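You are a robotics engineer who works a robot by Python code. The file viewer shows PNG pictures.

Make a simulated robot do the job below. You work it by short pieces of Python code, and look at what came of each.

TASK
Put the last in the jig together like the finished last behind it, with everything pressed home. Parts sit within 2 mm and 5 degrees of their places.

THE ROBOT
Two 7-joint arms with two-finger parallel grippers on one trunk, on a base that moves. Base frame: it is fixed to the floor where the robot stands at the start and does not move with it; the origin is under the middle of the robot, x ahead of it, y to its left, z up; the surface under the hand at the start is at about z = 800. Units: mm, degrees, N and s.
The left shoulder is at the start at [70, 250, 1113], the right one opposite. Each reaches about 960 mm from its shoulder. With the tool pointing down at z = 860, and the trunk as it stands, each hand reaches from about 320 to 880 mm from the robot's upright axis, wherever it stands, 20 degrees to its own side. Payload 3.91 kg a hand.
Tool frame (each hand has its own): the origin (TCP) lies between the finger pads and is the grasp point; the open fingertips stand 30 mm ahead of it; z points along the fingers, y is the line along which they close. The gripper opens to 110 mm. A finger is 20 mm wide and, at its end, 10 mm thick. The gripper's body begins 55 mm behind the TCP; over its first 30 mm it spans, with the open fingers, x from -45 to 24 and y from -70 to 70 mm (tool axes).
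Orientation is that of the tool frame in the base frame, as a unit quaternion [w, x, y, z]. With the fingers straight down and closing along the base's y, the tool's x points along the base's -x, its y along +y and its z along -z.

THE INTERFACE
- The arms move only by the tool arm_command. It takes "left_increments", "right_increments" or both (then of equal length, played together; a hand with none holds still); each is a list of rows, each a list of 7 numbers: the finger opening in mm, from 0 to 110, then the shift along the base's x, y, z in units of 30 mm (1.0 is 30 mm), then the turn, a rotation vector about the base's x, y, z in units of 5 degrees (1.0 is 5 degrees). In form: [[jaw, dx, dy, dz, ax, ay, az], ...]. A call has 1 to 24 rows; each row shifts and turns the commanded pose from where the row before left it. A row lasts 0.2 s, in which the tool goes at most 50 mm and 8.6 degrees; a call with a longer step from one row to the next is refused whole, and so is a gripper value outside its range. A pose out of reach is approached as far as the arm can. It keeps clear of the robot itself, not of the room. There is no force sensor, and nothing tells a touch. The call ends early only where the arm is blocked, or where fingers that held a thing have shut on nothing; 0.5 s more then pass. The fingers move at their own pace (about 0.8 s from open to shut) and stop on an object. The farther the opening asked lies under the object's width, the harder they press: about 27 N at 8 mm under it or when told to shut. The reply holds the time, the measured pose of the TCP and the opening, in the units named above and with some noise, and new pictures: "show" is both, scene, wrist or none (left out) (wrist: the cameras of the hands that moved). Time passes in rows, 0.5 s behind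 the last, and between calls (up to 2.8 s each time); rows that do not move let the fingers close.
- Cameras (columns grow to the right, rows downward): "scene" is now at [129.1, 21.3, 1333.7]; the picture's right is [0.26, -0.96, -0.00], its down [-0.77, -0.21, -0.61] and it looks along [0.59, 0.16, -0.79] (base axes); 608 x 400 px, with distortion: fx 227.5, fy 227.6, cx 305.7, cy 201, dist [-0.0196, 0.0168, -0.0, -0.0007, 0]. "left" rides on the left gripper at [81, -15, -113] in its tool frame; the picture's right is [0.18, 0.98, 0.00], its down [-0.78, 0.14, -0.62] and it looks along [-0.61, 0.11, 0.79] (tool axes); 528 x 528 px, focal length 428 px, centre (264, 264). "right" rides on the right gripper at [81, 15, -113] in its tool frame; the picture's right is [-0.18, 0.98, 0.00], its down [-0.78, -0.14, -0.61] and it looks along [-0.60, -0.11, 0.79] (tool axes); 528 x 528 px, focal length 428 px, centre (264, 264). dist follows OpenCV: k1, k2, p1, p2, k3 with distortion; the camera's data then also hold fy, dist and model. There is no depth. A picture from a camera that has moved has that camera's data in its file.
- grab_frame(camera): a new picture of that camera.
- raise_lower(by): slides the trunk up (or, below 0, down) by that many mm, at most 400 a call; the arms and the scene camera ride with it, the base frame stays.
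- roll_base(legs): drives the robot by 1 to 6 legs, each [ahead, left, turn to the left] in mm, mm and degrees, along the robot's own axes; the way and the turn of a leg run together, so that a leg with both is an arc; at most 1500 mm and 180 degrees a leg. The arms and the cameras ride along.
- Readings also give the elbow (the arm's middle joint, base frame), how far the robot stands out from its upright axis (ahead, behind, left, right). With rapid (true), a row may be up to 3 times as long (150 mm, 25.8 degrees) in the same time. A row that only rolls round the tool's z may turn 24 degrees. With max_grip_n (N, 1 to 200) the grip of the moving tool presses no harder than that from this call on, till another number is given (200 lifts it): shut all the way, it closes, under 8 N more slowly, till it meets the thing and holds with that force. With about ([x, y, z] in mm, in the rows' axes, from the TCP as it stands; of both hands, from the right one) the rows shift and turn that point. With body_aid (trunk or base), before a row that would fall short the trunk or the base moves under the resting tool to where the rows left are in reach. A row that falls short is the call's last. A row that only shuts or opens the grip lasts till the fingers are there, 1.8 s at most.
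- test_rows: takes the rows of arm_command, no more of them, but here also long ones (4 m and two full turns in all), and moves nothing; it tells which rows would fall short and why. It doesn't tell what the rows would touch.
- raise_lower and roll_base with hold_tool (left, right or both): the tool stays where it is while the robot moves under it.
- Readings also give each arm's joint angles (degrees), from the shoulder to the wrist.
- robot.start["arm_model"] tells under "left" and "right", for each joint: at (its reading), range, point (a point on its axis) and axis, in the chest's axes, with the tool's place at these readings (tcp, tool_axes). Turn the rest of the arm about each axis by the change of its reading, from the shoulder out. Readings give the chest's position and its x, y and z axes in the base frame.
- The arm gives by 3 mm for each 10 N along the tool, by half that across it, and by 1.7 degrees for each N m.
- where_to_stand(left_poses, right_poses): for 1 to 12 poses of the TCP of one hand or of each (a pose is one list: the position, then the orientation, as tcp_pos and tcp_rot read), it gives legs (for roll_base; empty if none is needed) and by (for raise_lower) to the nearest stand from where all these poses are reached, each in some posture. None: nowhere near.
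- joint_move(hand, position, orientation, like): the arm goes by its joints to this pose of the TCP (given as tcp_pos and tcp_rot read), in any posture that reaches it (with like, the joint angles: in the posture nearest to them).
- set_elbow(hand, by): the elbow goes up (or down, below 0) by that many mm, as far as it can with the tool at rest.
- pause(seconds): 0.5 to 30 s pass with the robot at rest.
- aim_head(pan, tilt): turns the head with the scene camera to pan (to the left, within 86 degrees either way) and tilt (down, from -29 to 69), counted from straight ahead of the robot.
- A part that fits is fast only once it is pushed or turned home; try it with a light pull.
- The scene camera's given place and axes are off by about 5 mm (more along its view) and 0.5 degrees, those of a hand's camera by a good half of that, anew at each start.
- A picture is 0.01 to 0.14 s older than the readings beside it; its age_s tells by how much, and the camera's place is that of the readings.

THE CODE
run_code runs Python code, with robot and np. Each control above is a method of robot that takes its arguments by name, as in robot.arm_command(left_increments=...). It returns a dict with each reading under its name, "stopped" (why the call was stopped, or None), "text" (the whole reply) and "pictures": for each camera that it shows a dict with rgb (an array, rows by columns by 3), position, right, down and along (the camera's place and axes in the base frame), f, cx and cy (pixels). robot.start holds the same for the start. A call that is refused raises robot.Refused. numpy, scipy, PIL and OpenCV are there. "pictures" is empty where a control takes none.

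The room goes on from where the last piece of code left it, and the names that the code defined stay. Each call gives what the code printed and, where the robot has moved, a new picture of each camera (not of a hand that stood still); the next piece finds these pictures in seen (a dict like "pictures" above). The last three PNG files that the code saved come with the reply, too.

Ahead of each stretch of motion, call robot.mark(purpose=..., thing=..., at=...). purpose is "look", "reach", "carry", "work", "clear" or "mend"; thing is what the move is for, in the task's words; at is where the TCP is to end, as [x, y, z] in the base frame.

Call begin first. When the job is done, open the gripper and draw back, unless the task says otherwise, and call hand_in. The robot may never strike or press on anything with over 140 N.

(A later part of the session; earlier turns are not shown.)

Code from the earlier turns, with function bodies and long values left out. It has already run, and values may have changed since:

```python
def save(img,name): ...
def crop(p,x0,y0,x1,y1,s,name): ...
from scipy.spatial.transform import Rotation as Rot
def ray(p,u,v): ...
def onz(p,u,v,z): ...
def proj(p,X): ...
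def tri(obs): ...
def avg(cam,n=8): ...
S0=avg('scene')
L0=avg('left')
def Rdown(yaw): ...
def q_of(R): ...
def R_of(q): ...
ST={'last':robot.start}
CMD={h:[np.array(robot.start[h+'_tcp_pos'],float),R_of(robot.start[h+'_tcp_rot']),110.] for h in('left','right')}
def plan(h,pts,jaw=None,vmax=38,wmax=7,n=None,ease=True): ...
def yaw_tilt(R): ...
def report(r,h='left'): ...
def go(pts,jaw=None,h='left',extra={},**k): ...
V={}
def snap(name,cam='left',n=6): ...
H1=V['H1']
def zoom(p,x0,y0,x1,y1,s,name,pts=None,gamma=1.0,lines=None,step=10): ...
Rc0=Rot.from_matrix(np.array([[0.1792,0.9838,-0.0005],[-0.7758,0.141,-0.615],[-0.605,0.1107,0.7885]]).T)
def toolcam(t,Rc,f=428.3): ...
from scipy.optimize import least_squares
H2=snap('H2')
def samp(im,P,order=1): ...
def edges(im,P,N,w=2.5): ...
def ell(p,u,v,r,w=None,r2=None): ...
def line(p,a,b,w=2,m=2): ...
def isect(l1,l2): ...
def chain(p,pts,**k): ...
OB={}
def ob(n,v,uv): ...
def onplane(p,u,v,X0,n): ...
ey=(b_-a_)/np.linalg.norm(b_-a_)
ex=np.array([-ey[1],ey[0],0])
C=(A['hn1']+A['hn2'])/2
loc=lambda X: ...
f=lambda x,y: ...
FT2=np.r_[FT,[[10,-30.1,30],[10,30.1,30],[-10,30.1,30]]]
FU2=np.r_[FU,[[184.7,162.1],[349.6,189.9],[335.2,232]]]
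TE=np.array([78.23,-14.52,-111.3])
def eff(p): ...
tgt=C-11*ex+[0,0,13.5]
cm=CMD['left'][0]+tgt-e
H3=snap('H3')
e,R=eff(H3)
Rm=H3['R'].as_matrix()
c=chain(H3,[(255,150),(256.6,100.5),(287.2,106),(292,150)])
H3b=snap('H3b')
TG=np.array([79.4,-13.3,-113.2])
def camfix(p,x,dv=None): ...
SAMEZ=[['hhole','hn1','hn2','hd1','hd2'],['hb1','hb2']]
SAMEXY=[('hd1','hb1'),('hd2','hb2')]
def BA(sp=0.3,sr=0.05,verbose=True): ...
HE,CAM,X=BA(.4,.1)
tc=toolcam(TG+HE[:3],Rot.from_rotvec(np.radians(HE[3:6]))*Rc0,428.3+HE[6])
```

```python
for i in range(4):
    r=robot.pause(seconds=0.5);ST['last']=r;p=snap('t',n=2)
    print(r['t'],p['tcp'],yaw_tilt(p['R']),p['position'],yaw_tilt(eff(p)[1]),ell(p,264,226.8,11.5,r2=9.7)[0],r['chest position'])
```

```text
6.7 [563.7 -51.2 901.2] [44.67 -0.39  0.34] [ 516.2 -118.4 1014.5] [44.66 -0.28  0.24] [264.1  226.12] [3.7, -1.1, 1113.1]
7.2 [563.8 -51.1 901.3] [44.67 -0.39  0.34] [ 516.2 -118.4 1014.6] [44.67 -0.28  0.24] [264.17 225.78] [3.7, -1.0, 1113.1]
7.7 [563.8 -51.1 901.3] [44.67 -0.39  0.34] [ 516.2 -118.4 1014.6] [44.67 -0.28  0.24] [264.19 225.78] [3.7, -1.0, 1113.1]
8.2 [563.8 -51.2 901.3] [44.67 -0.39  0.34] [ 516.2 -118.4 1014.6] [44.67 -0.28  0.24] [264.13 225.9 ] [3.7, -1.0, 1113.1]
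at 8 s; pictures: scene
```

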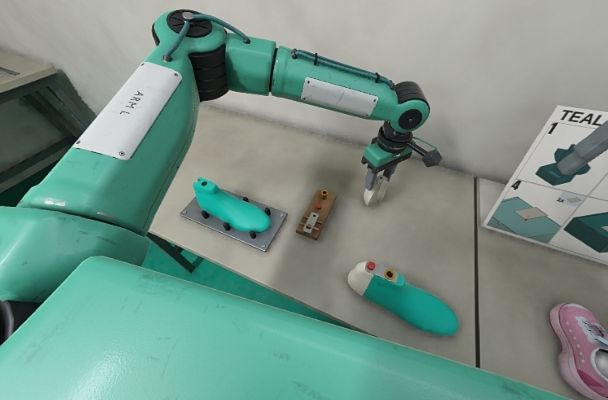

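```python
H3=snap('H3')
def heelfeat(p,d=(0,0),db=None):
    d=np.array(d);db=d if db is None else np.array(db)
    o=dict(zip(['hn2','hd2','hd1','hn1'],chain(p,np.array([(231,194),(259,198),(254.4,171.2),(296,178.7),(281.5,201.8),(307,206)])+d)))
    o['hhole']=ell(p,264+d[0],225.8+d[1],11.5,r2=9.7)[0]
    o['hb2'],o['hb1']=chain(p,np.array([(255,150),(256.9,99.5),(286.8,105),(292,150)])+np.array([(d+db)/2,db,db,(d+db)/2]))
    return o
old={n:OB[n]['H3'] for n in OB if 'H3' in OB[n]}
for n,c in heelfeat(H3).items(): print(n,c-old[n]); ob(n,'H3',c)
d=ell(H3,452.3,302.7,10,r2=6)[0]-ell(H3b,452.3,302.7,10,r2=6)[0];print(d);ob('thim','H3',old['thim']+d)
MODE='cam'
def base_pose(p):
    if MODE=='tcp': return p['tcp'],p['R']
    Rt=Rot.from_matrix(np.c_[p['right'],p['down'],p['along']])*Rc0.inv(); return p['position']-Rt.apply(TG),Rt
TG=np.array([81,-15,-113.])
def camfix(p,x,dv=None):
    t,Rt=base_pose(p)
    if dv is not None: t=t+dv[:3]; Rt=Rot.from_rotvec(np.radians(dv[3:]))*Rt
    M=(Rt*Rot.from_rotvec(np.radians(x[3:6]))*Rc0).as_matrix(); q=dict(p); q.update(position=t+Rt.apply(TG+x[:3]),right=M[:,0],down=M[:,1],along=M[:,2],cx=263.5,cy=263.5,f=428.3+x[6],T=t,RT=Rt); return q
def tcam(h):
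    tc=toolcam(TG+h[:3],Rot.from_rotvec(np.radians(h[3:6]))*Rc0,428.3+h[6]);tc['cx']=tc['cy']=263.5;return tc
def BA(sp=0.3,sr=0.05,verbose=True):
    names=[n for n in OB if len(OB[n])>=2]; views=sorted({v for n in names for v in OB[n]})
    X0=np.array([tri([(V[v],*uv) for v,uv in OB[n].items()])[0] for n in names]);K=10
    def unpack(x): return x[:K],x[K:K+6*len(views)].reshape(-1,6),dict(zip(names,x[K+6*len(views):].reshape(-1,3)))
    def res(x,ret=False):
        h,dv,Xs=unpack(x); cams={v:camfix(V[v],h,dv[i]) for i,v in enumerate(views)}
        r=[];rep={}
        for v in views:
            ns=[n for n in names if v in OB[n]]; d=proj(cams[v],[Xs[n] for n in ns])-np.array([OB[n][v] for n in ns]); r.append(d.ravel()/0.3); rep[v]=dict(zip(ns,d))
        if ret: return cams,rep
        r+=[h[:3]/2.0,h[3:6]/0.35,h[6:7]/1.,h[7:10]/[.5,.5,1.],(dv[:,:3]/sp).ravel(),(dv[:,3:]/sr).ravel()]
        r.append((proj(tcam(h),FT2+np.sign(FT2)*h[7:10])-FU2).ravel()/.5)
        for g in SAMEZ:
            g=[n for n in g if n in Xs]
            if len(g)>1: z=np.array([Xs[n][2] for n in g]); r.append((z-z.mean())/0.15)
        for a,b in SAMEXY: r.append((Xs[a]-Xs[b])[:2]/0.4)
        return np.concatenate(r)
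    s=least_squares(res,np.r_[np.zeros(K+6*len(views)),X0.ravel()],loss='soft_l1',f_scale=2,x_scale='jac')
    h,dv,Xs=unpack(s.x); cams,rep=res(s.x,True)
    if verbose:
        sd=np.sqrt(np.diag(np.linalg.inv(s.jac.T@s.jac)))
        print('cost',round(s.cost,1),'handeye',h,'sd',sd[:K])
        for i,v in enumerate(views): print(v,dv[i],'rms',round(np.sqrt(np.mean(np.square(list(rep[v].values())))),2),{n:d for n,d in rep[v].items() if abs(d).max()>.7})
        for n in names: print(n,Xs[n],end='; ')
        print()
    return h,cams,Xs
for MODE in('tcp','cam'):
    HE,CAM,X=BA(.4,.1); c=CAM['H3']
    print('hole in tool',c['RT'].inv().apply(X['hhole']-c['T']))
C=(X['hn1']+X['hn2'])/2;Z=C[2]
f=lambda x,y:(190+(x+.5)/5-.5,90+(y+.5)/5-.5-1)
for q in [(200,526),(182,500),(170,462),(160,420),(152,385),(130,335),(103,285),(80,200),(70,90)]:
    print(q,loc(onplane(c,*f(*q),C,ex)))
```

```text
hn2 [-0.07 -1.1 ]
hd2 [ 0.11 -1.05]
hd1 [-0.02 -1.05]
hn1 [-0.14 -1.09]
hhole [-0.02 -1.14]
hb2 [ 0.26 -0.71]
hb1 [ 0.43 -0.5 ]
[-0.12 -0.56]
cost 9.4 handeye [-1.96  1.08  0.8   0.33 -0.12  0.01  0.21 -0.43  0.34 -0.18] sd [0.6  0.45 1.11 0.14 0.16 0.1  0.98 0.09 0.23 0.92]
H1 [-0.27  0.06 -0.05 -0.01  0.13 -0.01] rms 0.16 {}
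H2 [ 0.52 -0.02 -0.04  0.03 -0.12  0.01] rms 0.07 {}
H3 [-0.26 -0.04  0.08 -0.02  0.01  0.01] rms 0.08 {}
L0 [ 0.07  0.01  0.02 -0.   -0.03  0.02] rms 0.03 {}
hn2 [556.51 -64.35 896.83]; hd2 [552.45 -72.26 896.81]; hd1 [543.45 -63.15 896.83]; hn1 [551.47 -59.1  896.77]; hhole [560.97 -54.84 896.82]; psmall [452.29  93.97 822.49]; hb2 [552.39 -72.21 830.27]; hb1 [543.39 -63.1  830.24]; trayFL [552.8  108.27 814.67]; thim [525.78  82.82 835.37]; pin [486.07  89.18 822.79]; 
hole in tool [ 4.38 -0.78  4.52]
cost 9.8 handeye [-2.97  1.31  0.64  0.38  0.22  0.06 -0.13 -0.47  0.28 -0.15] sd [0.6  0.45 1.1  0.14 0.16 0.09 0.97 0.09 0.23 0.91]
H1 [-0.07 -0.28 -0.11 -0.05  0.07 -0.01] rms 0.17 {}
H2 [-0.27  0.13  0.36  0.04  0.02  0.01] rms 0.09 {}
H3 [ 0.35  0.13 -0.23 -0.01 -0.06  0.  ] rms 0.08 {}
L0 [ 0.  0.  0. -0. -0.  0.] rms 0.0 {}
hn2 [557.   -62.52 896.54]; hd2 [552.94 -70.44 896.51]; hd1 [543.91 -61.31 896.54]; hn1 [551.94 -57.27 896.48]; hhole [561.44 -53.03 896.53]; psmall [452.38  96.17 820.35]; hb2 [552.91 -70.58 828.52]; hb1 [543.84 -61.4  828.5 ]; trayFL [553.08 109.93 813.07]; thim [526.05  84.34 834.33]; pin [486.29  91.27 820.72]; 
hole in tool [ 3.8  -0.65  5.28]
(200, 526) [ -0.   -12.6    0.35]
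(182, 500) [ -0.   -13.93  -2.55]
(170, 462) [ -0.   -15.04  -7.28]
(160, 420) [  0.   -16.14 -12.88]
(152, 385) [ -0.   -17.08 -17.83]
(130, 335) [ -0.   -19.25 -25.09]
(103, 285) [  0.   -21.94 -32.77]
(80, 200) [  0.   -25.3  -48.08]
(70, 90) [  0.   -28.86 -72.55]
at 8 s; pictures: none, as the robot has not moved
```

```python
HM={n:loc(X[n]) for n in['hn1','hn2','hd1','hd2','hhole','hb1','hb2']};print(HM)
def run(rows,end,h='left',**k):
    r=robot.arm_command(**{h+'_increments':rows},**k); CMD[h]=end; ST['last']=r; report(r,h); return r
def settle(s=0.7):
    r=robot.pause(seconds=s);ST['last']=r;report(r);return r
Z6=[0.]*6
tg=CMD['left'][0]+3*ex+[0,0,9]-0.6*ey
robot.mark(purpose='reach',thing='heel of the last',at=tg.tolist())
rows,end=plan('left',[(tg,CMD['left'][1])]);end[2]=0
run(rows+[[48.]+Z6,[0.]+Z6,[0.]+Z6],end);settle()
G1=snap('G1');c=camfix(G1,HE)
zoom(G1,190,80,350,280,5,'a.png',gamma=1.5,pts=proj(c,list(X.values())))
```

```text
{'hn1': array([-0.04,  3.65, -0.03]), 'hn2': array([ 0.04, -3.65,  0.03]), 'hd1': array([8.5 , 6.42, 0.03]), 'hd2': array([ 8.49, -6.43,  0.  ]), 'hhole': array([-9.79, -0.02,  0.02]), 'hb1': array([  8.62,   6.4 , -68.01]), 'hb2': array([  8.61,  -6.5 , -67.99])}
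left t 9.5 stopped None pos [560.6 -52.6 910.6] ypr [44.67 -0.34  0.23] gap 34.0 | cmd [562.56 -53.49 909.18] meas-cmd [-1.96  0.89  1.42] rot err [ 0.41 -0.08 -0.13]
left t 10.2 stopped None pos [560.6 -52.5 910.6] ypr [44.67 -0.34  0.23] gap 34.0 | cmd [562.56 -53.49 909.18] meas-cmd [-1.96  0.99  1.42] rot err [ 0.41 -0.08 -0.13]
at 10 s; pictures: scene, left, a.png
```

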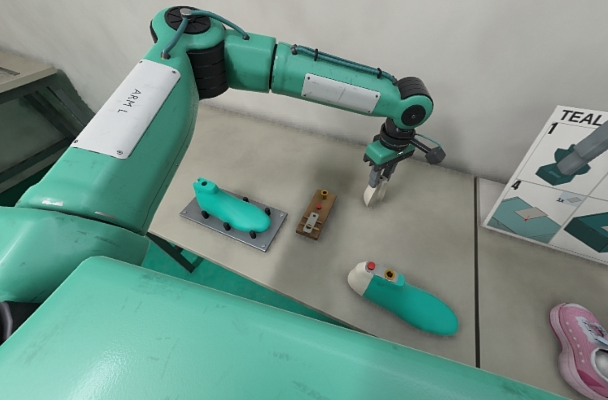

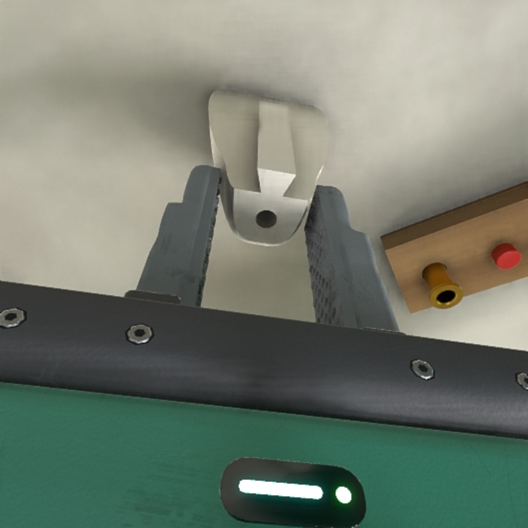

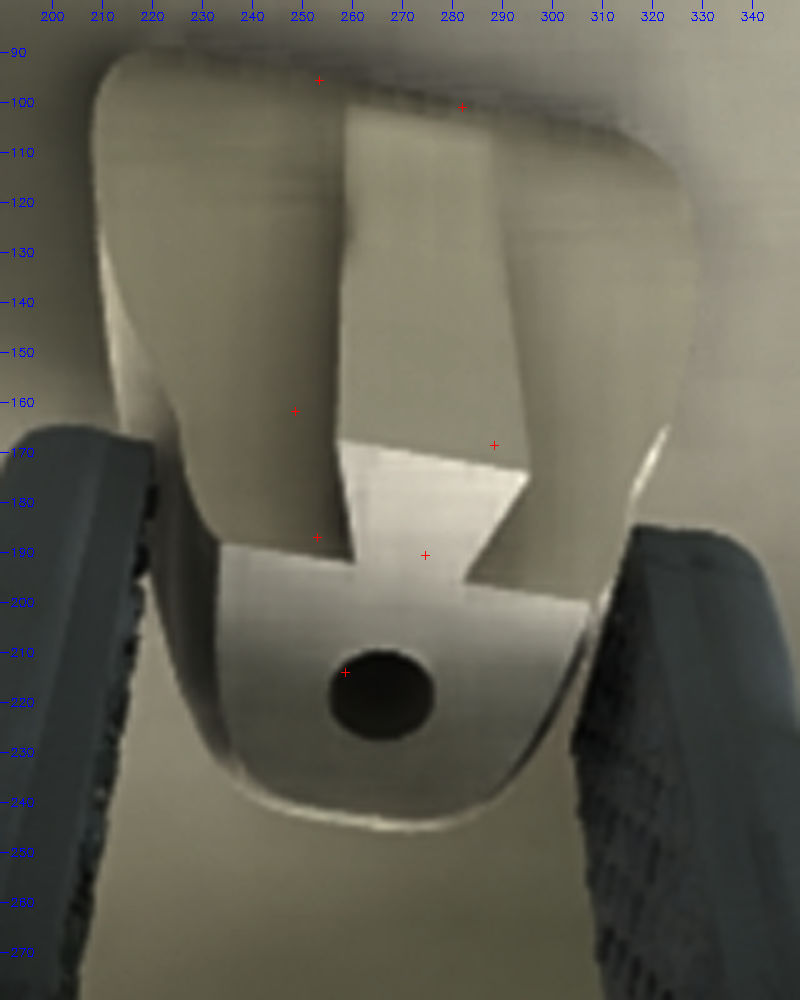

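```python
for p in (H3,G1):
    Rm=p['R'].as_matrix(); print(Rm.T@(p['position']-p['tcp']),p['position'])
for MODE in('tcp','cam'):
    HE,CAM,X=BA(.4,.1,False);c=camfix(G1,HE);print(MODE,proj(c,[X['thim'],X['pin'],X['trayFL'],X['hhole']]))
print(ST['last']['text'])
zoom(G1,375,215,528,325,6,'a.png',pts=proj(c,list(X.values())))
```

```text
[  80.33  -13.66 -113.93] [ 516.2 -118.4 1014.6]
[  78.02  -13.44 -113.42] [ 514.4 -117.7 1023.5]
tcp [[443.92 295.31]
 [506.32 258.82]
 [408.94 314.  ]
 [259.27 217.71]]
cam [[444.15 293.74]
 [506.16 256.76]
 [409.02 312.76]
 [258.67 213.96]]
t: 10.2
left_tcp_pos: [560.6, -52.5, 910.6]
left_tcp_rot: [0.002, -0.38, 0.925, 0.003]
left_finger_gap: 34.0
left_joint angles: [101.2, 9.4, -105.4, 90.0, 101.1, -76.8, 122.6]
left_elbow: [461.7, 294.3, 1184.3]
right_tcp_pos: [438.9, -320.3, 1129.4]
right_tcp_rot: [-0.001, 0.0, 1.0, -0.001]
right_finger_gap: 110.0
right_joint angles: [112.2, 65.2, -80.8, 119.1, -66.6, 110.3, -121.0]
right_elbow: [241.8, -602.8, 1189.3]
trunk travel left (down, up): [-548.0, 392.0]
robot x, y, heading: [2.3, -3.1, -0.1]
stands out: [617.0, 290.0, 365.0, 682.0]
chest position: [3.7, -1.1, 1113.1]
chest axes: [[1.0, 0.0, -0.0038], [0.0, 1.0, 0.0015], [0.0038, -0.0015, 1.0]]
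head pan, tilt: [15.3, 52.4]
at 10 s; pictures: a.png
```

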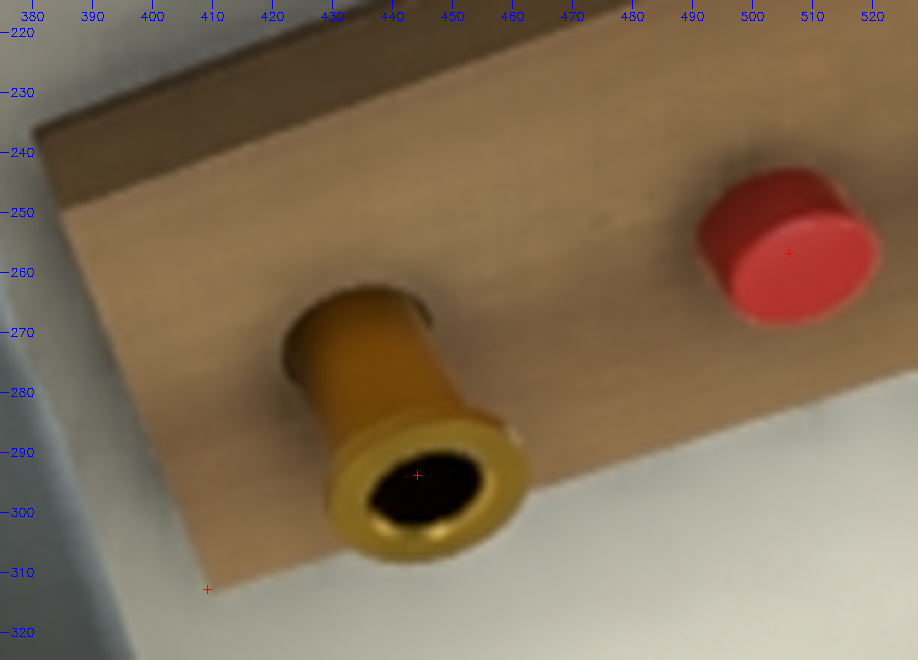

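```python
def base_pose(p):
    Rt=Rot.from_matrix(np.c_[p['right'],p['down'],p['along']])*Rc0.inv(); tc=p['position']-Rt.apply([79.2,-13.3,-113.2])
    if p.get('loaded'): return (tc+p['tcp'])/2,Rot.concatenate([Rt,p['R']]).mean()
    return (tc+p['tcp']+p['cmd'][0]+BIAS*(p is not V['L0']))/3,Rot.concatenate([Rt,p['R']]).mean()
BIAS=np.array([-1.1,0,1.4])
ob('thim','G1',(445.9,296.4));ob('pin','G1',(508.7,259.7));ob('trayFL','G1',chain(G1,[(390,264),(410.3,313.8),(430,307)])[0])
HE,CAM,X=BA(.5,.08)
so=[(X['hhole'],(381.4,177.6)),(X['thim'],(324.8,192.4)),(X['pin'],(319.2,206.1)),(X['psmall'],(314.4,215.2)),(X['trayFL'],(317.4,188.8)),
    (V['L0']['tcp']+V['L0']['R'].apply([-9.6,55,30]),(171.7,73.0)),(V['L0']['tcp']+V['L0']['R'].apply([9.6,55,30]),(166.3,76.8)),(V['L0']['tcp']+V['L0']['R'].apply([9.6,-55,30]),(219,84)),
    (H1['tcp']+H1['R'].apply([-9.6,-55,30]),(412,129.5))]
def scenefix(p,x):
    M=(Rot.from_rotvec(np.radians(x[3:6]))*Rot.from_matrix(np.c_[p['right'],p['down'],p['along']])).as_matrix();q=dict(p);q.update(position=p['position']+x[:3],right=M[:,0],down=M[:,1],along=M[:,2]);return q
s=least_squares(lambda x:np.r_[(proj(scenefix(S0,x),[a for a,_ in so])-[b for _,b in so]).ravel()/.5,x[:3]/7,x[3:]/.7],np.zeros(6));print(s.x,s.fun);SE=s.x;Sc=scenefix(S0,SE)
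f=lambda x,y:(185+(x+.5)/16-.5,170+(y+.5)/16-.5)
for z in(900,905,910): print(z,'hole',onz(Sc,*f(320,218),z),'corners',onz(Sc,*f(130,225),z),onz(Sc,*f(245,105),z))
print([onz(Sc,*q,808) for q in [(180.5,213.5),(266,251),(288,213.2)]],onz(CAM['L0'],362,50,808),onz(CAM['L0'],238,2,808))
print('finished',onz(Sc,371.8,265.3,906),onz(Sc,390.4,274,901))
```

```text
cost 8.6 handeye [-2.17  1.04  0.8   0.31 -0.06  0.    0.16 -0.44  0.32 -0.19] sd [0.59 0.44 1.1  0.13 0.16 0.09 0.96 0.09 0.23 0.92]
G1 [ 0.1  -0.26 -0.27 -0.02 -0.02 -0.  ] rms 0.07 {}
H1 [-0.22 -0.1  -0.19 -0.03  0.07  0.  ] rms 0.17 {}
H2 [ 0.05  0.06  0.2   0.04 -0.03  0.  ] rms 0.08 {}
H3 [-0.02  0.24  0.26  0.01 -0.01  0.  ] rms 0.08 {}
L0 [ 0.09  0.05  0.    0.01 -0.01  0.01] rms 0.02 {}
hn2 [556.21 -64.66 897.86]; hd2 [552.17 -72.53 897.83]; hd1 [543.22 -63.47 897.86]; hn1 [551.19 -59.44 897.79]; hhole [560.63 -55.21 897.84]; psmall [452.42  92.79 823.57]; hb2 [552.09 -72.51 831.51]; hb1 [543.13 -63.46 831.48]; trayFL [552.92 108.3  813.12]; thim [525.58  81.64 836.59]; pin [486.03  87.88 824.16]; 
[-1.09  4.97 -5.88 -0.    0.54 -0.12] [-0.68  0.64 -0.75  0.11 -0.82 -0.67 -0.67  0.55 -0.67 -0.24  1.25 -0.62
 -0.25  0.77 -0.25  0.83  1.82 -1.4  -0.16  0.71 -0.84 -0.01  0.78 -0.18]
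900 hole [425.53 371.16 900.  ] corners [416.48 399.32 900.  ] [444.01 395.47 900.  ]
905 hole [422.05 367.13 905.  ] corners [413.11 394.96 905.  ] [440.32 391.16 905.  ]
910 hole [418.58 363.1  910.  ] corners [409.74 390.6  910.  ] [436.62 386.84 910.  ]
[array([372.74, 451.81, 808.  ]), array([330.64, 183.7 , 808.  ]), array([451.03, 165.76, 808.  ])] [492.32 437.56 808.  ] [474.11 311.88 808.  ]
finished [317.56 -52.42 906.  ] [311.73 -89.11 901.  ]
at 10 s; pictures: none, as the robot has not moved
```

```python
robot.mark(purpose='carry',thing='heel of the last',at=[428,402,921])
p0=CMD['left'][0]
go([(p0+[0,0,25],Rdown(44.8)),(p0+[-8,25,85],Rdown(45)),([530,70,1035],Rdown(48)),([475,290,1040],Rdown(55))],vmax=32)
settle()
J1=snap('J1');c=camfix(J1,HE);print(proj(c,[426,392,907]))
print({n:v-heelfeat(G1,(2.3,-6),(1.5,.5))[n] for n,v in heelfeat(J1,(2.3,-6),(1.5,.5)).items()})
```

```text
left t 14.3 stopped None pos [ 473.7  290.  1041.4] ypr [54.77  0.11 -0.2 ] gap 34.0 | cmd [ 475.  290. 1040.] meas-cmd [-1.3  0.   1.4] rot err [-0.2  -0.11 -0.23]
left t 15.0 stopped None pos [ 473.7  290.  1041.4] ypr [54.77  0.11 -0.2 ] gap 34.0 | cmd [ 475.  290. 1040.] meas-cmd [-1.3  0.   1.4] rot err [-0.2  -0.11 -0.23]
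[[394.69 217.74]]
{'hn2': array([0.06, 0.26]), 'hd2': array([0.06, 0.12]), 'hd1': array([0.13, 0.09]), 'hn1': array([0.  , 0.11]), 'hhole': array([-0.06,  0.11]), 'hb2': array([ 0.15, -0.21]), 'hb1': array([-0.04, -0.62])}
at 15 s; pictures: scene, left
```

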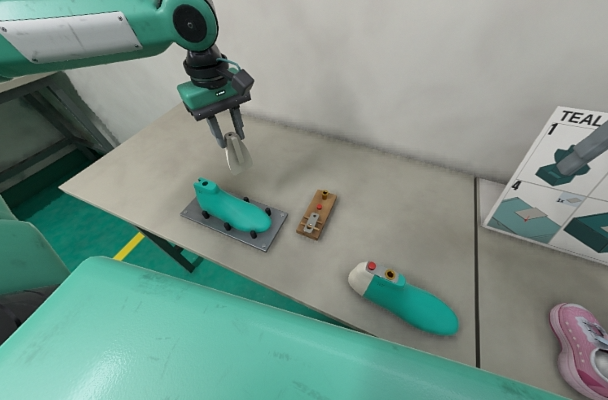

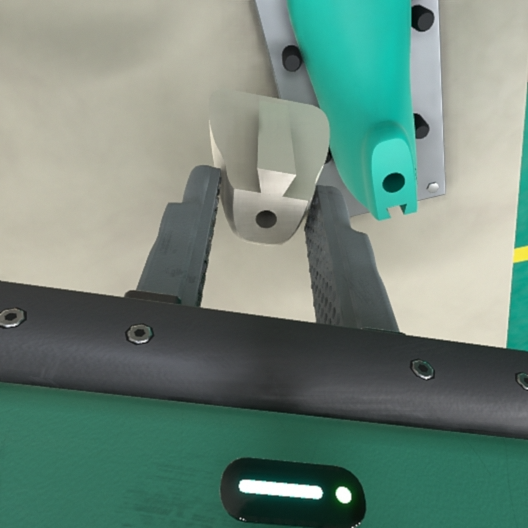

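```python
fa=zoom(J1,355,125,455,230,9,'a.png')
zoom(J1,245,0,455,230,4,'b.png')
zoom(L0,330,10,390,70,10,'c.png')
```

```text
at 15 s; pictures: a.png, b.png, c.png
```

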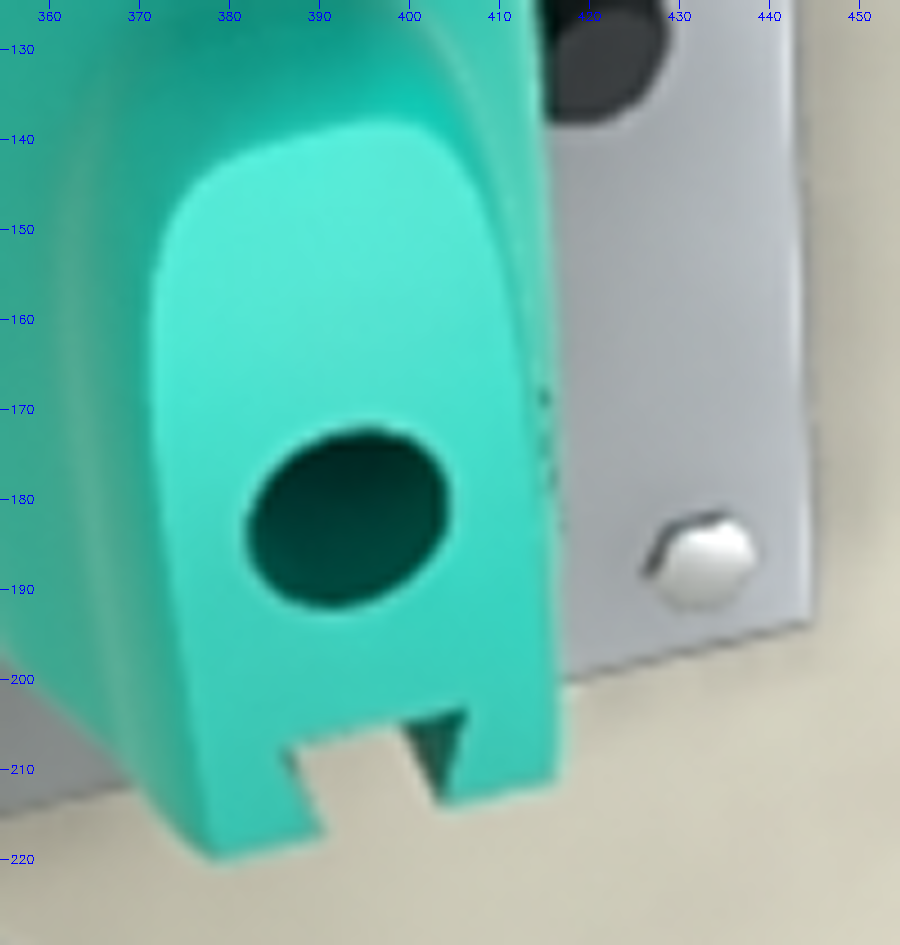

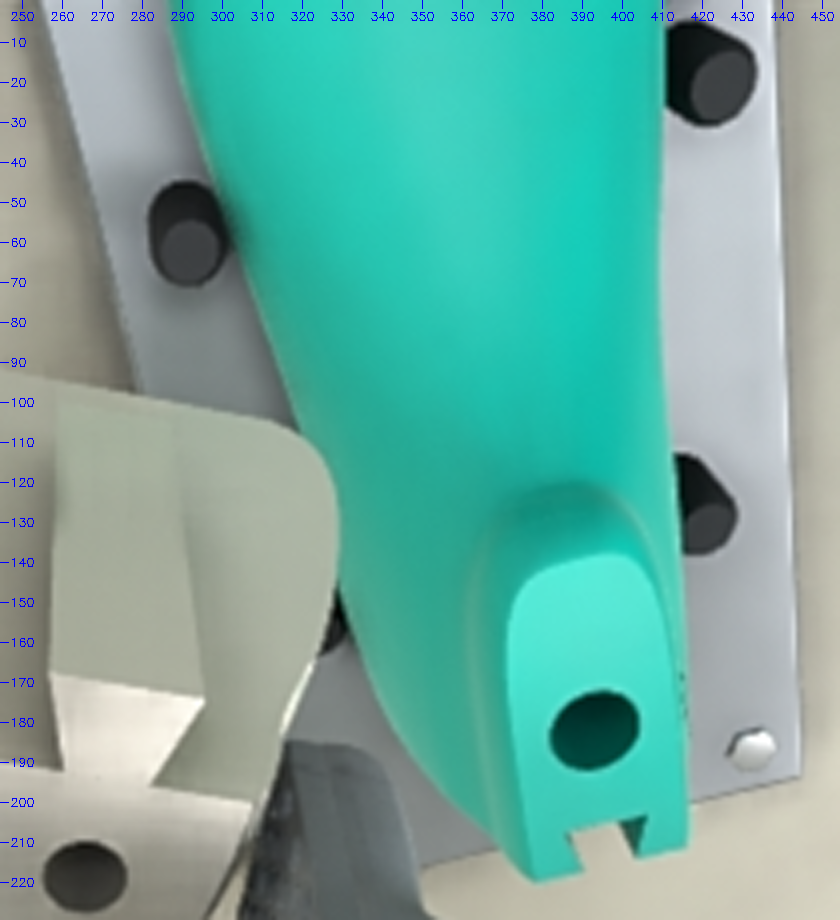

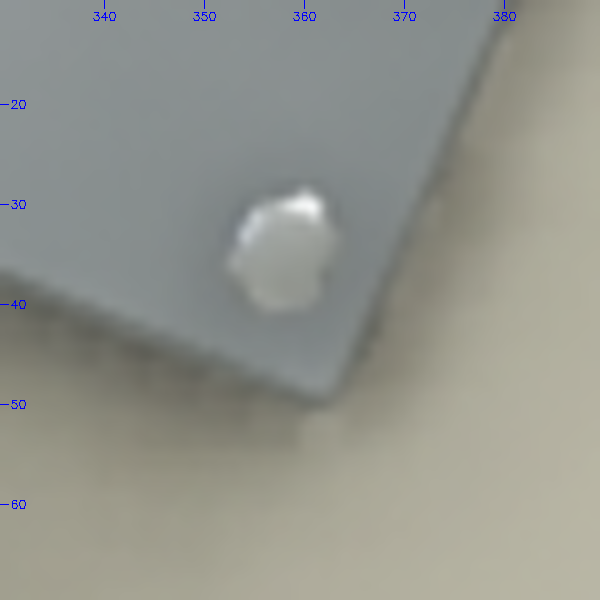

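```python
for n,cn in zip(['sn2','sd2','sd1','sn1'],chain(J1,[(378,220.4),(390.7,217.3),(385.5,207.7),(406.5,203.2),(403.7,214.3),(416.3,211.2)],w=1.5)): ob(n,'J1',cn)
ob('lhole','J1',ell(J1,393.3,182.2,10.5)[0])
ob('jigNL','J1',chain(J1,[(419,200.3),(445,193.8),(443.5,140)])[0]);ob('jigFL','L0',chain(L0,[(330,36.5),(362.5,50),(380,11)])[0])
cj=camfix(J1,HE)
print(tri([(cj,*OB['lhole']['J1']),(Sc,*f(320,218))]))
for z in(905,908):
    A={n:onz(cj,*OB[n]['J1'],z) for n in['sn1','sn2','sd1','sd2','lhole']};print(A)
    a_,b_=onz(cj,378,220.4,z),onz(cj,416.3,211.2,z);d=b_-a_;print(np.linalg.norm(d),np.degrees(np.arctan2(d[1],d[0]))-90,np.linalg.norm(A['sd1']-A['sd2']),np.linalg.norm(A['sn1']-A['sn2']),np.linalg.norm(A['sn1']+A['sn2']-A['sd1']-A['sd2'])/2)
for a_,b_ in [((438.3,2),(445,193)),((253.5,1),(278,96))]:
    l=line(J1,a_,b_);d=onz(cj,*(l[0]+30*l[1]),808)-onz(cj,*l[0],808);print('jig edge',np.degrees(np.arctan2(d[1],d[0]))%180,onz(cj,*l[0],808))
C=(X['hn1']+X['hn2'])/2;Z=C[2];HM={n:loc(X[n]) for n in HM};print(HM)
def heelpose(p,fe):
    tc=tcam(HE);ns=list(HM);M=np.array([HM[n] for n in ns])*[1,1,-1]
    w=np.array([.4 if n.startswith('hb') else 1 for n in ns])[:,None]
    s=least_squares(lambda x:((proj(tc,Rot.from_rotvec(np.radians(x[3:])).apply(M)+x[:3])-[fe[n] for n in ns])*w).ravel(),[10,0,13,0,0,0]);print('heel in tool',s.x,'rms',np.sqrt(np.mean(s.fun**2)));return s.x
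HP=heelpose(G1,heelfeat(G1,(2.3,-6),(1.5,.5)));heelpose(J1,heelfeat(J1,(2.3,-6),(1.5,.5)));heelpose(H3,heelfeat(H3))
```

```text
(array([420.3 , 365.21, 907.53]), [array([-0.1, -0.1]), array([-0., -0.])])
{'sn1': array([419.8 , 393.22, 905.  ]), 'sn2': array([428.38, 392.04, 905.  ]), 'sd1': array([416.22, 385.62, 905.  ]), 'sd2': array([428.73, 383.31, 905.  ]), 'lhole': array([420.08, 366.84, 905.  ])}
25.49461087290932 81.87499490608266 12.722966425349613 8.663361699260568 8.322756954548312
{'sn1': array([420.05, 391.1 , 908.  ]), 'sn2': array([428.52, 389.93, 908.  ]), 'sd1': array([416.51, 383.59, 908.  ]), 'sd2': array([428.87, 381.31, 908.  ]), 'lhole': array([420.32, 365.04, 908.  ])}
25.187253705846434 81.87499490608263 12.569581267340142 8.558918202460365 8.22241971023987
jig edge 81.3725188070004 [351.97 318.25 808.  ]
jig edge 81.00964008341087 [466.57 265.28 808.  ]
{'hn1': array([-0.05,  3.62, -0.03]), 'hn2': array([ 0.05, -3.62,  0.03]), 'hd1': array([8.45, 6.35, 0.03]), 'hd2': array([ 8.45, -6.38,  0.01]), 'hhole': array([-9.74, -0.01,  0.02]), 'hb1': array([  8.5 ,   6.42, -66.34]), 'hb2': array([  8.5 ,  -6.32, -66.32])}
heel in tool [12.02  0.17 12.36  0.24  0.01  0.26] rms 0.11746486351070198
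heel in tool [12.1   0.17 12.12  0.28  0.15  0.3 ] rms 0.15137981963459982
heel in tool [14.42 -0.84  3.99  0.29  0.35  0.1 ] rms 0.07316067150642104
at 15 s; pictures: none, as the robot has not moved
```

```python
YAW=81.2;EX=-np.array([np.cos(np.radians(YAW)),np.sin(np.radians(YAW)),0]);EY=np.array([-np.sin(np.radians(YAW)),np.cos(np.radians(YAW)),0])
SL=np.array([424.2,391.2,907])
t=SL-26*EX-BIAS
robot.mark(purpose='carry',thing='heel of the last',at=[426,403,919])
go([(t+[0,-3,128],Rdown(YAW-3)),(t+[0,0,84],Rdown(YAW+.1))],vmax=30)
settle()
J2=snap('J2');c=camfix(J2,HE)
A={n:onz(cj,*OB[n]['J1'],907) for n in['sn1','sn2','sd1','sd2','lhole']}
zoom(J2,215,0,325,125,8,'a.png',pts=proj(c,list(A.values())))
```

```text
left t 17.0 stopped None pos [427.6 416.5 991.4] ypr [81.08 -0.14  0.34] gap 34.0 | cmd [429.28 416.89 989.6 ] meas-cmd [-1.68 -0.39  1.8 ] rot err [ 0.19  0.31 -0.22]
left t 17.7 stopped None pos [427.7 416.6 991.6] ypr [80.92 -0.14  0.34] gap 34.0 | cmd [429.28 416.89 989.6 ] meas-cmd [-1.58 -0.29  2.  ] rot err [ 0.19  0.31 -0.38]
at 18 s; pictures: scene, left, a.png
```

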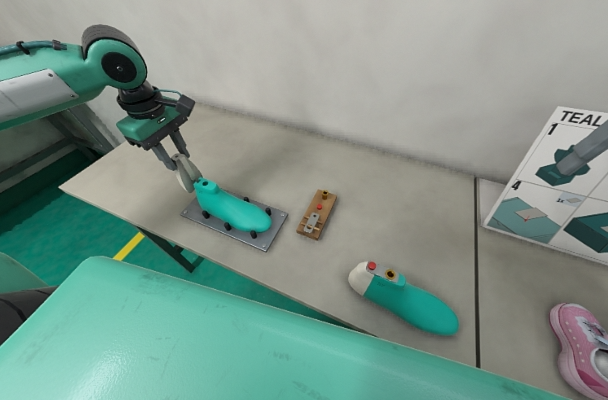

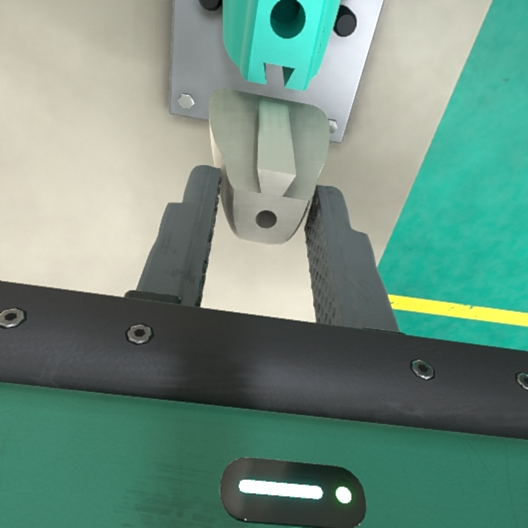

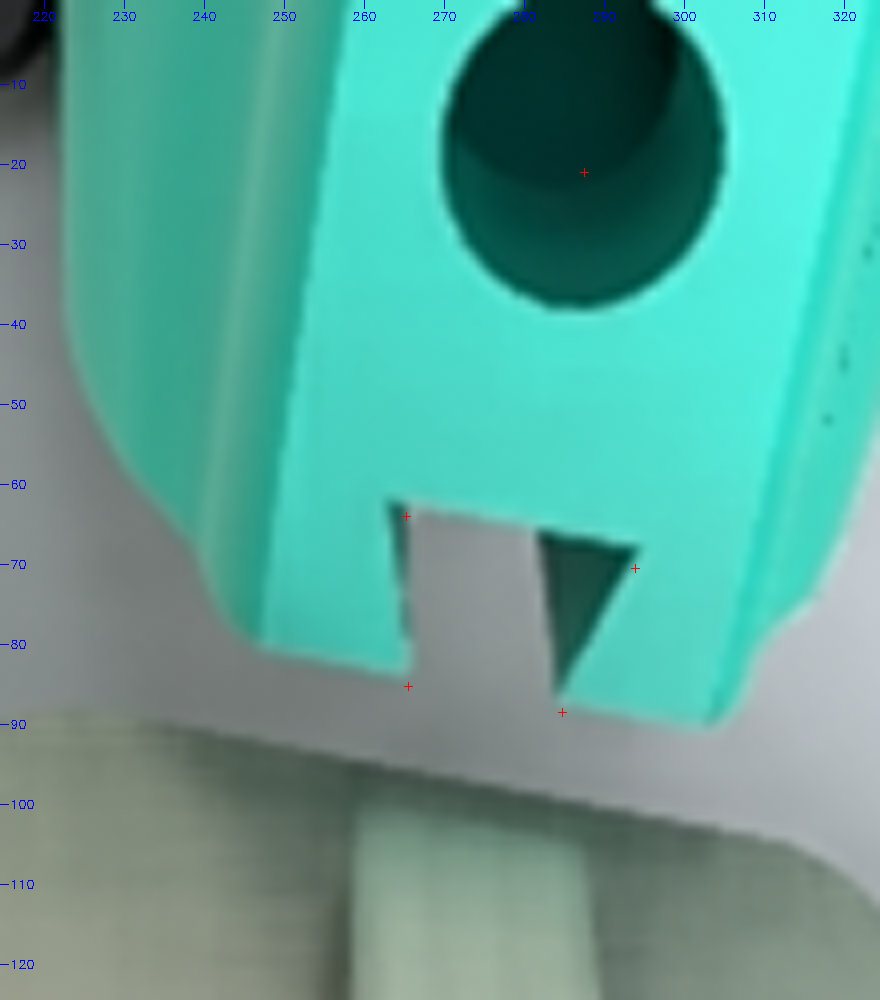

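```python
for n,cn in zip(['sn2','sd2','sd1','sn1'],chain(J2,[(247,80.3),(266.2,84),(262.8,61.8),(294.6,67.8),(283.8,87),(304,90.7)],w=1.5)): ob(n,'J2',cn)
OB['sd2'].pop('J1')
def circ(c,X0,r,w=2.0,th=None,z=None,minstr=3):
    """fit a level circle at height X0[2] in camera c; returns centre, radius, pixel of centre"""
    X0=np.array(X0,float); th=np.linspace(0,2*np.pi,90,endpoint=False) if th is None else np.radians(th)
    for ww in (w,1.5,1.25):
        U=np.c_[np.cos(th),np.sin(th),0*th];P=proj(c,X0+r*U);Tn=proj(c,X0+r*U+.01*np.c_[-U[:,1],U[:,0],0*th])-P;N=np.c_[Tn[:,1],-Tn[:,0]];N/=np.linalg.norm(N,axis=1)[:,None]
        o,s=edges(c['rgb'],P,N,ww);ok=(s>minstr)&(P.min(1)>3)&(P.max(1)<524);E=np.array([onz(c,*q,X0[2]) for q in (P+o[:,None]*N)[ok]])
        so=least_squares(lambda x:np.linalg.norm(E[:,:2]-x[:2],axis=1)-x[2],[X0[0],X0[1],r],loss='cauchy',f_scale=.12);X0[:2]=so.x[:2];r=so.x[2]
    return X0,r,proj(c,X0)[0]
a=circ(c,onz(c,287.3,18,907),7,3);print(a);ob('lhole','J2',a[2])
a=circ(cj,onz(cj,393.3,182.2,907),7,2);print(a);ob('lhole','J1',a[2])
k=chain(J2,[(173.3,10),(168.8,113.5),(207,120)],w=3);print(k);ob('jigFL','J2',k[0])
k=chain(J2,[(329.5,140),(342.7,142.2),(380,12)],w=3);print(k);ob('jigNL','J2',k[0])
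SAMEZ+=[['sn1','sn2','sd1','lhole'],['jigFL','jigNL']]
HE,CAM,X=BA(.5,.08)
c=CAM['J2'];ZT=X['lhole'][2]
A={n:onz(c,*OB[n]['J2'],ZT) for n in['sn1','sn2','sd1','sd2','lhole']};SL=(A['sn1']+A['sn2'])/2
ll=lambda P:np.array([(P-SL)@EX,(P-SL)@EY,P[2]-SL[2]])
print(SL,{n:ll(A[n]) for n in A})
d=X['jigNL']-X['jigFL'];print(np.degrees(np.arctan2(d[1],d[0]))-90,np.linalg.norm(d))
C=(X['hn1']+X['hn2'])/2;Z=C[2];HM={n:loc(X[n]) for n in HM};print(HM)
fe=heelfeat(J2,(2.3,-6),(1.5,.5));HP=heelpose(J2,fe)
def heelworld(c,HP,P): return c['T']+c['RT'].apply(Rot.from_rotvec(np.radians(HP[3:])).apply(np.array(P)*[1,1,-1])+HP[:3])
for n in HM: print(n,ll(heelworld(c,HP,HM[n])))
print('heel ypr',yaw_tilt(c['RT']*Rot.from_rotvec(np.radians(HP[3:]))))
zoom(J2,160,50,360,160,6,'a.png',pts=[OB[n]['J2'] for n in OB if 'J2' in OB[n]]+list(fe.values()))
```

```text
(array([420.4 , 364.72, 907.  ]), np.float64(7.1154647780156255), array([287.32,  18.44]))
(array([420.28, 365.73, 907.  ]), np.float64(6.958779296101287), array([393.19, 182.36]))
[array([170.35, 112.5 ])]
[array([340.73, 141.7 ])]
cost 12.7 handeye [-2.11  1.14  0.97  0.34 -0.12  0.02  0.01 -0.44  0.29 -0.23] sd [0.57 0.36 1.08 0.11 0.13 0.08 0.93 0.09 0.22 0.92]
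G1 [ 0.14 -0.24 -0.24 -0.02 -0.02 -0.01] rms 0.07 {}
H1 [-0.3  -0.11 -0.25 -0.04  0.07 -0.  ] rms 0.17 {}
H2 [ 0.05  0.04  0.19  0.04 -0.02  0.  ] rms 0.08 {}
H3 [ 0.05  0.24  0.32  0.01 -0.    0.01] rms 0.08 {}
J1 [0.01 0.05 0.18 0.02 0.02 0.01] rms 0.22 {}
J2 [-0.03  0.08 -0.15  0.01 -0.02 -0.01] rms 0.12 {}
L0 [ 0.07 -0.06 -0.05 -0.01 -0.01  0.01] rms 0.03 {}
hn2 [556.24 -64.67 897.96]; hd2 [552.21 -72.53 897.93]; hd1 [543.26 -63.48 897.96]; hn1 [551.22 -59.46 897.89]; hhole [560.66 -55.22 897.94]; psmall [452.65  92.66 823.75]; hb2 [552.15 -72.53 831.83]; hb1 [543.21 -63.49 831.8 ]; trayFL [553.05 108.05 813.51]; thim [525.73  81.5  836.81]; pin [486.23  87.74 824.37]; sn2 [428.56 389.65 909.12]; sd1 [416.57 382.92 909.18]; sn1 [420.47 390.86 909.13]; lhole [420.52 364.59 909.18]; jigNL [373.76 454.13 812.29]; jigFL [491.5  436.31 812.29]; 
[424.57 390.29 909.18] {'sn1': array([0.  , 4.01, 0.  ]), 'sn2': array([-0.  , -4.01,  0.  ]), 'sd1': array([8.55, 6.82, 0.  ]), 'sd2': array([ 8.54, -6.69,  0.  ]), 'lhole': array([26.05,  0.06,  0.  ])}
81.39462455957076 119.08330368845944
{'hn1': array([-0.05,  3.62, -0.03]), 'hn2': array([ 0.05, -3.62,  0.03]), 'hd1': array([8.44, 6.35, 0.03]), 'hd2': array([ 8.44, -6.37,  0.01]), 'hhole': array([-9.74, -0.01,  0.02]), 'hb1': array([  8.49,   6.38, -66.13]), 'hb2': array([  8.48,  -6.34, -66.1 ])}
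heel in tool [12.11  0.16 12.13  0.24  0.17  0.33] rms 0.1074811375418287
hn1 [-14.56   3.97  69.69]
hn2 [-14.4   -3.26  69.75]
hd1 [-6.1   6.78 69.75]
hd2 [-5.97 -5.94 69.73]
hhole [-24.22   0.25  69.73]
hb1 [-6.02  6.85  3.6 ]
hb2 [-5.9  -5.87  3.62]
heel ypr [80.64  0.03  0.03]
at 18 s; pictures: a.png
```

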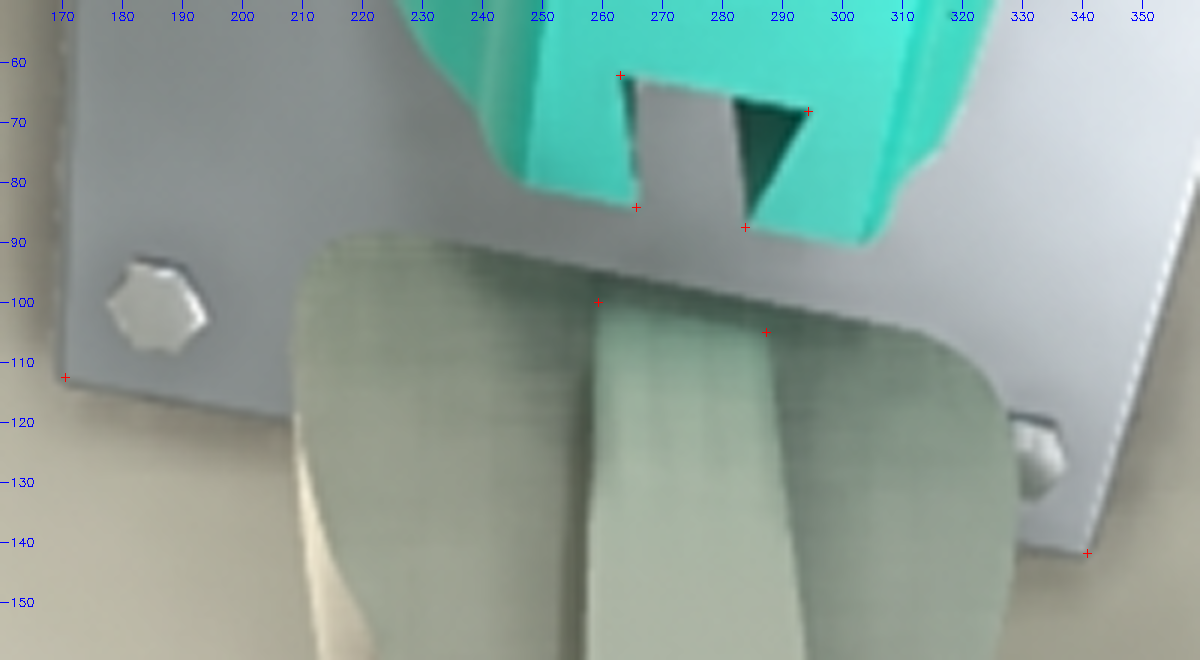

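```python
def rel(dx=0,dy=0,dz=0,dyaw=0,jaw=None,**k):
    return go([(CMD['left'][0]+dx*EX+dy*EY+[0,0,dz],Rot.from_euler('z',dyaw,degrees=True)*CMD['left'][1])],jaw=jaw,**k)
LM={n:A[n] for n in A}; LM['jigNL']=X['jigNL'];LM['jigFL']=X['jigFL']
rel(14.3,-0.25,0,0.6,vmax=8);settle()
J3=snap('J3')
def locate(p,use_jig=True,rr=7.05):
    c=camfix(p,HE);o={'lhole':circ(c,LM['lhole'],rr,4)[2]}
    dd=onz(c,*o['lhole'],ZT)-LM['lhole'];c=camfix(p,HE,np.r_[-dd,0,0,0]);print('shift',-dd)
    return c
c=locate(J3)
fe=heelfeat(J3,(2.3,-6),(1.5,.5));HP=heelpose(J3,fe)
for n in HM: print(n,ll(heelworld(c,HP,HM[n])))
print('heel ypr',yaw_tilt(c['RT']*Rot.from_rotvec(np.radians(HP[3:]))))
zoom(J3,215,25,335,150,8,'a.png',pts=list(fe.values()),lines=[proj(c,[SL-12.5*EY,LM['sn2'],LM['sd2'],LM['sd1'],LM['sn1'],SL+12.5*EY])])
zoom(J3,235,80,315,135,12,'b.png')
```

```text
left t 18.8 stopped None pos [424.4 401.8 991.2] ypr [82.3  -0.22  0.42] gap 34.0 | cmd [427.34 402.72 989.6 ] meas-cmd [-2.94 -0.92  1.6 ] rot err [0.27 0.39 0.4 ]
left t 19.5 stopped None pos [424.4 401.9 991.1] ypr [82.3  -0.13  0.5 ] gap 33.9 | cmd [427.34 402.72 989.6 ] meas-cmd [-2.94 -0.82  1.5 ] rot err [0.2  0.47 0.4 ]
shift [ 0.92 -0.36 -0.  ]
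heel in tool [11.98  0.22 12.54  0.33  0.1   0.31] rms 0.0862437910608945
hn1 [-0.17  2.9  69.4 ]
hn2 [-0.16 -4.33 69.45]
hd1 [ 8.35  5.54 69.45]
hd2 [ 8.21 -7.18 69.42]
hhole [-9.9  -0.61 69.45]
hb1 [8.32 5.66 3.3 ]
hb2 [ 8.17 -7.06  3.31]
heel ypr [81.84 -0.07  0.07]
at 19 s; pictures: scene, left, a.png, b.png
```

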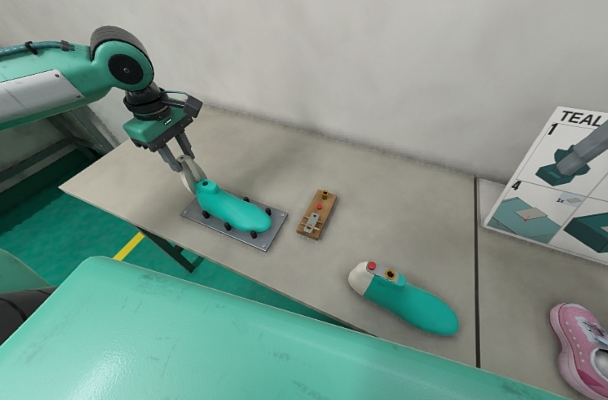

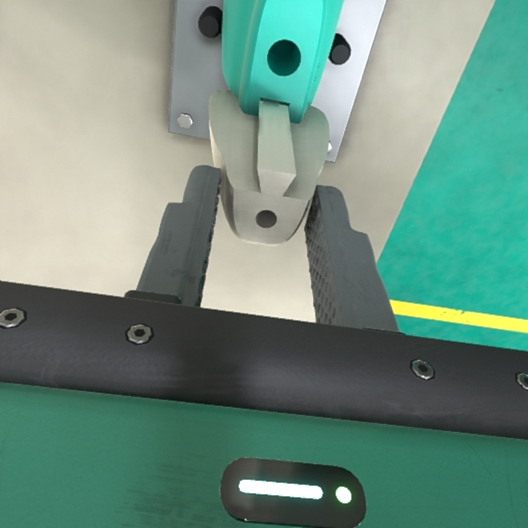

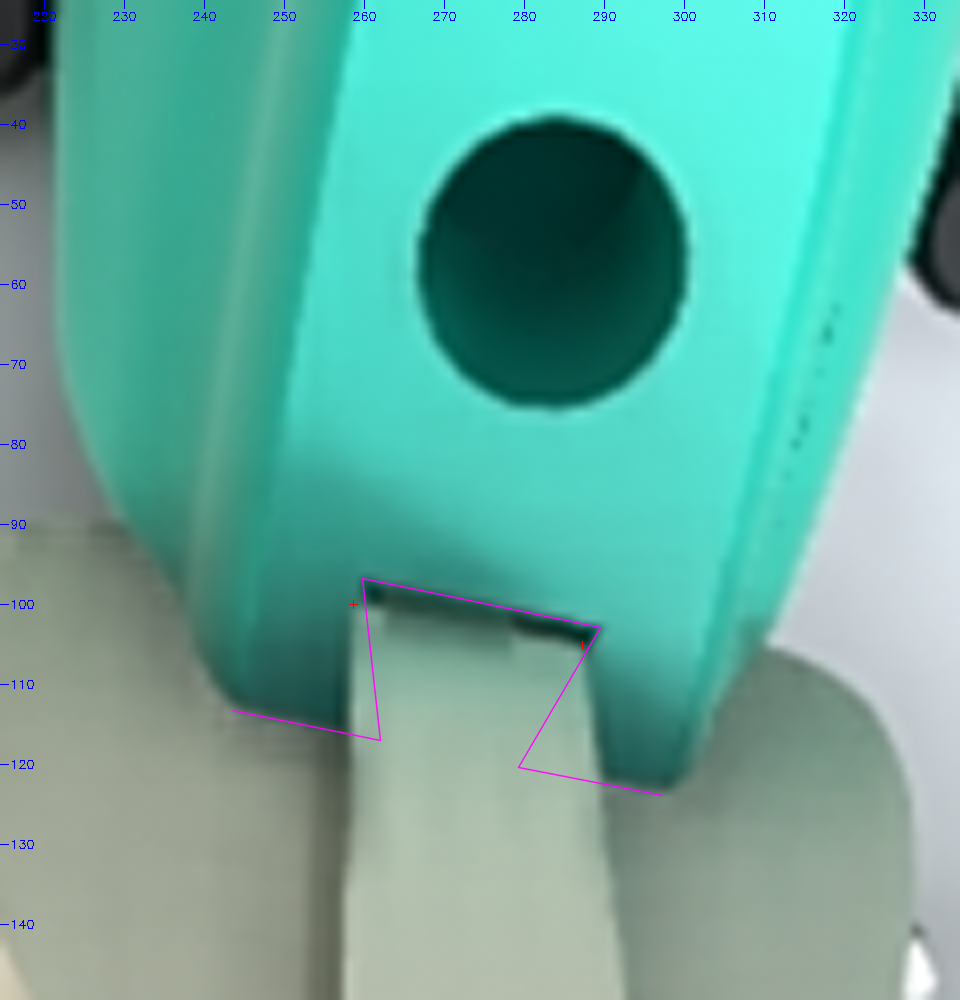

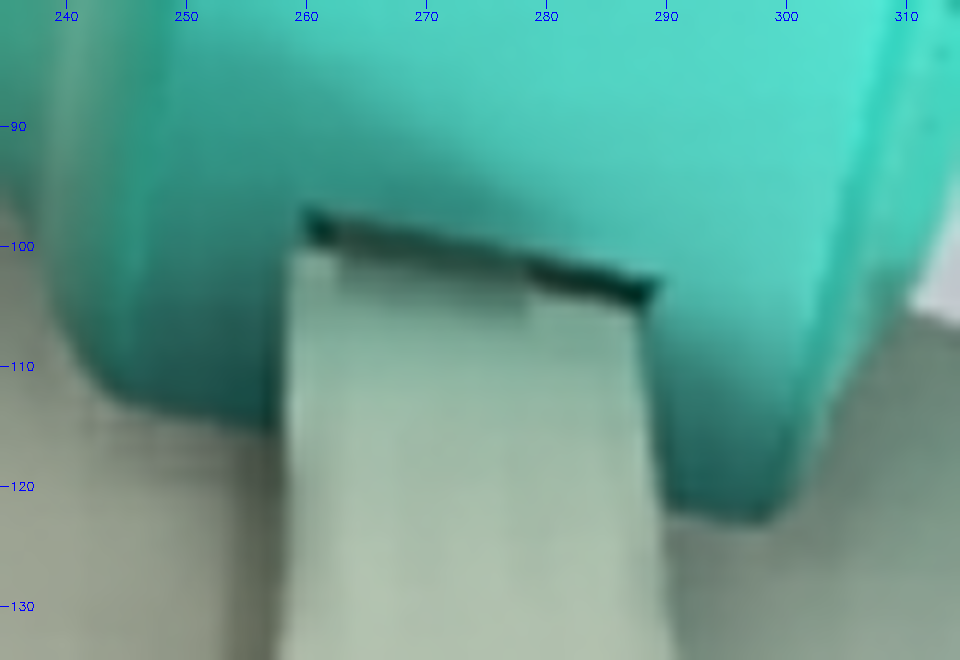

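```python
def heelcheck(name,box=(235,80,315,135)):
    global HP
    p=snap(name);c=locate(p)
    fe=heelfeat(p,(2.3,-6),(1.5,.5));hp=heelpose(p,fe);print('top feat shift',fe['hhole']-FE0['hhole'],fe['hd1']-FE0['hd1'],fe['hd2']-FE0['hd2'])
    print('foot',ll(heelworld(c,HP,(HM['hb1']+HM['hb2'])/2)),'top',ll(heelworld(c,HP,[0,0,0])))
    print('heel ypr',yaw_tilt(c['RT']*Rot.from_rotvec(np.radians(HP[3:]))))
    zoom(p,*box,10,'a.png');return c
FE0=fe
rel(0.1,0.6,-2.2,-0.3);settle()
c=heelcheck('J4')
```

```text
left t 20.0 stopped None pos [424.6 402.5 989.1] ypr [81.65 -0.21  0.42] gap 33.9 | cmd [426.73 402.72 987.4 ] meas-cmd [-2.13 -0.22  1.7 ] rot err [0.27 0.39 0.05]
left t 20.7 stopped None pos [424.7 402.5 989.2] ypr [81.65 -0.21  0.42] gap 33.9 | cmd [426.73 402.72 987.4 ] meas-cmd [-2.03 -0.22  1.8 ] rot err [0.27 0.39 0.05]
shift [ 0.47 -0.2  -0.  ]
heel in tool [11.84  0.26 12.89  0.32 -0.04  0.31] rms 0.06757959877286285
top feat shift [ 0.04 -0.1 ] [-0.05 -0.09] [ 0.14 -0.04]
foot [8.35 0.47 1.24] top [-0.07  0.35 67.36]
heel ypr [81.23 -0.06  0.09]
at 21 s; pictures: scene, a.png
```

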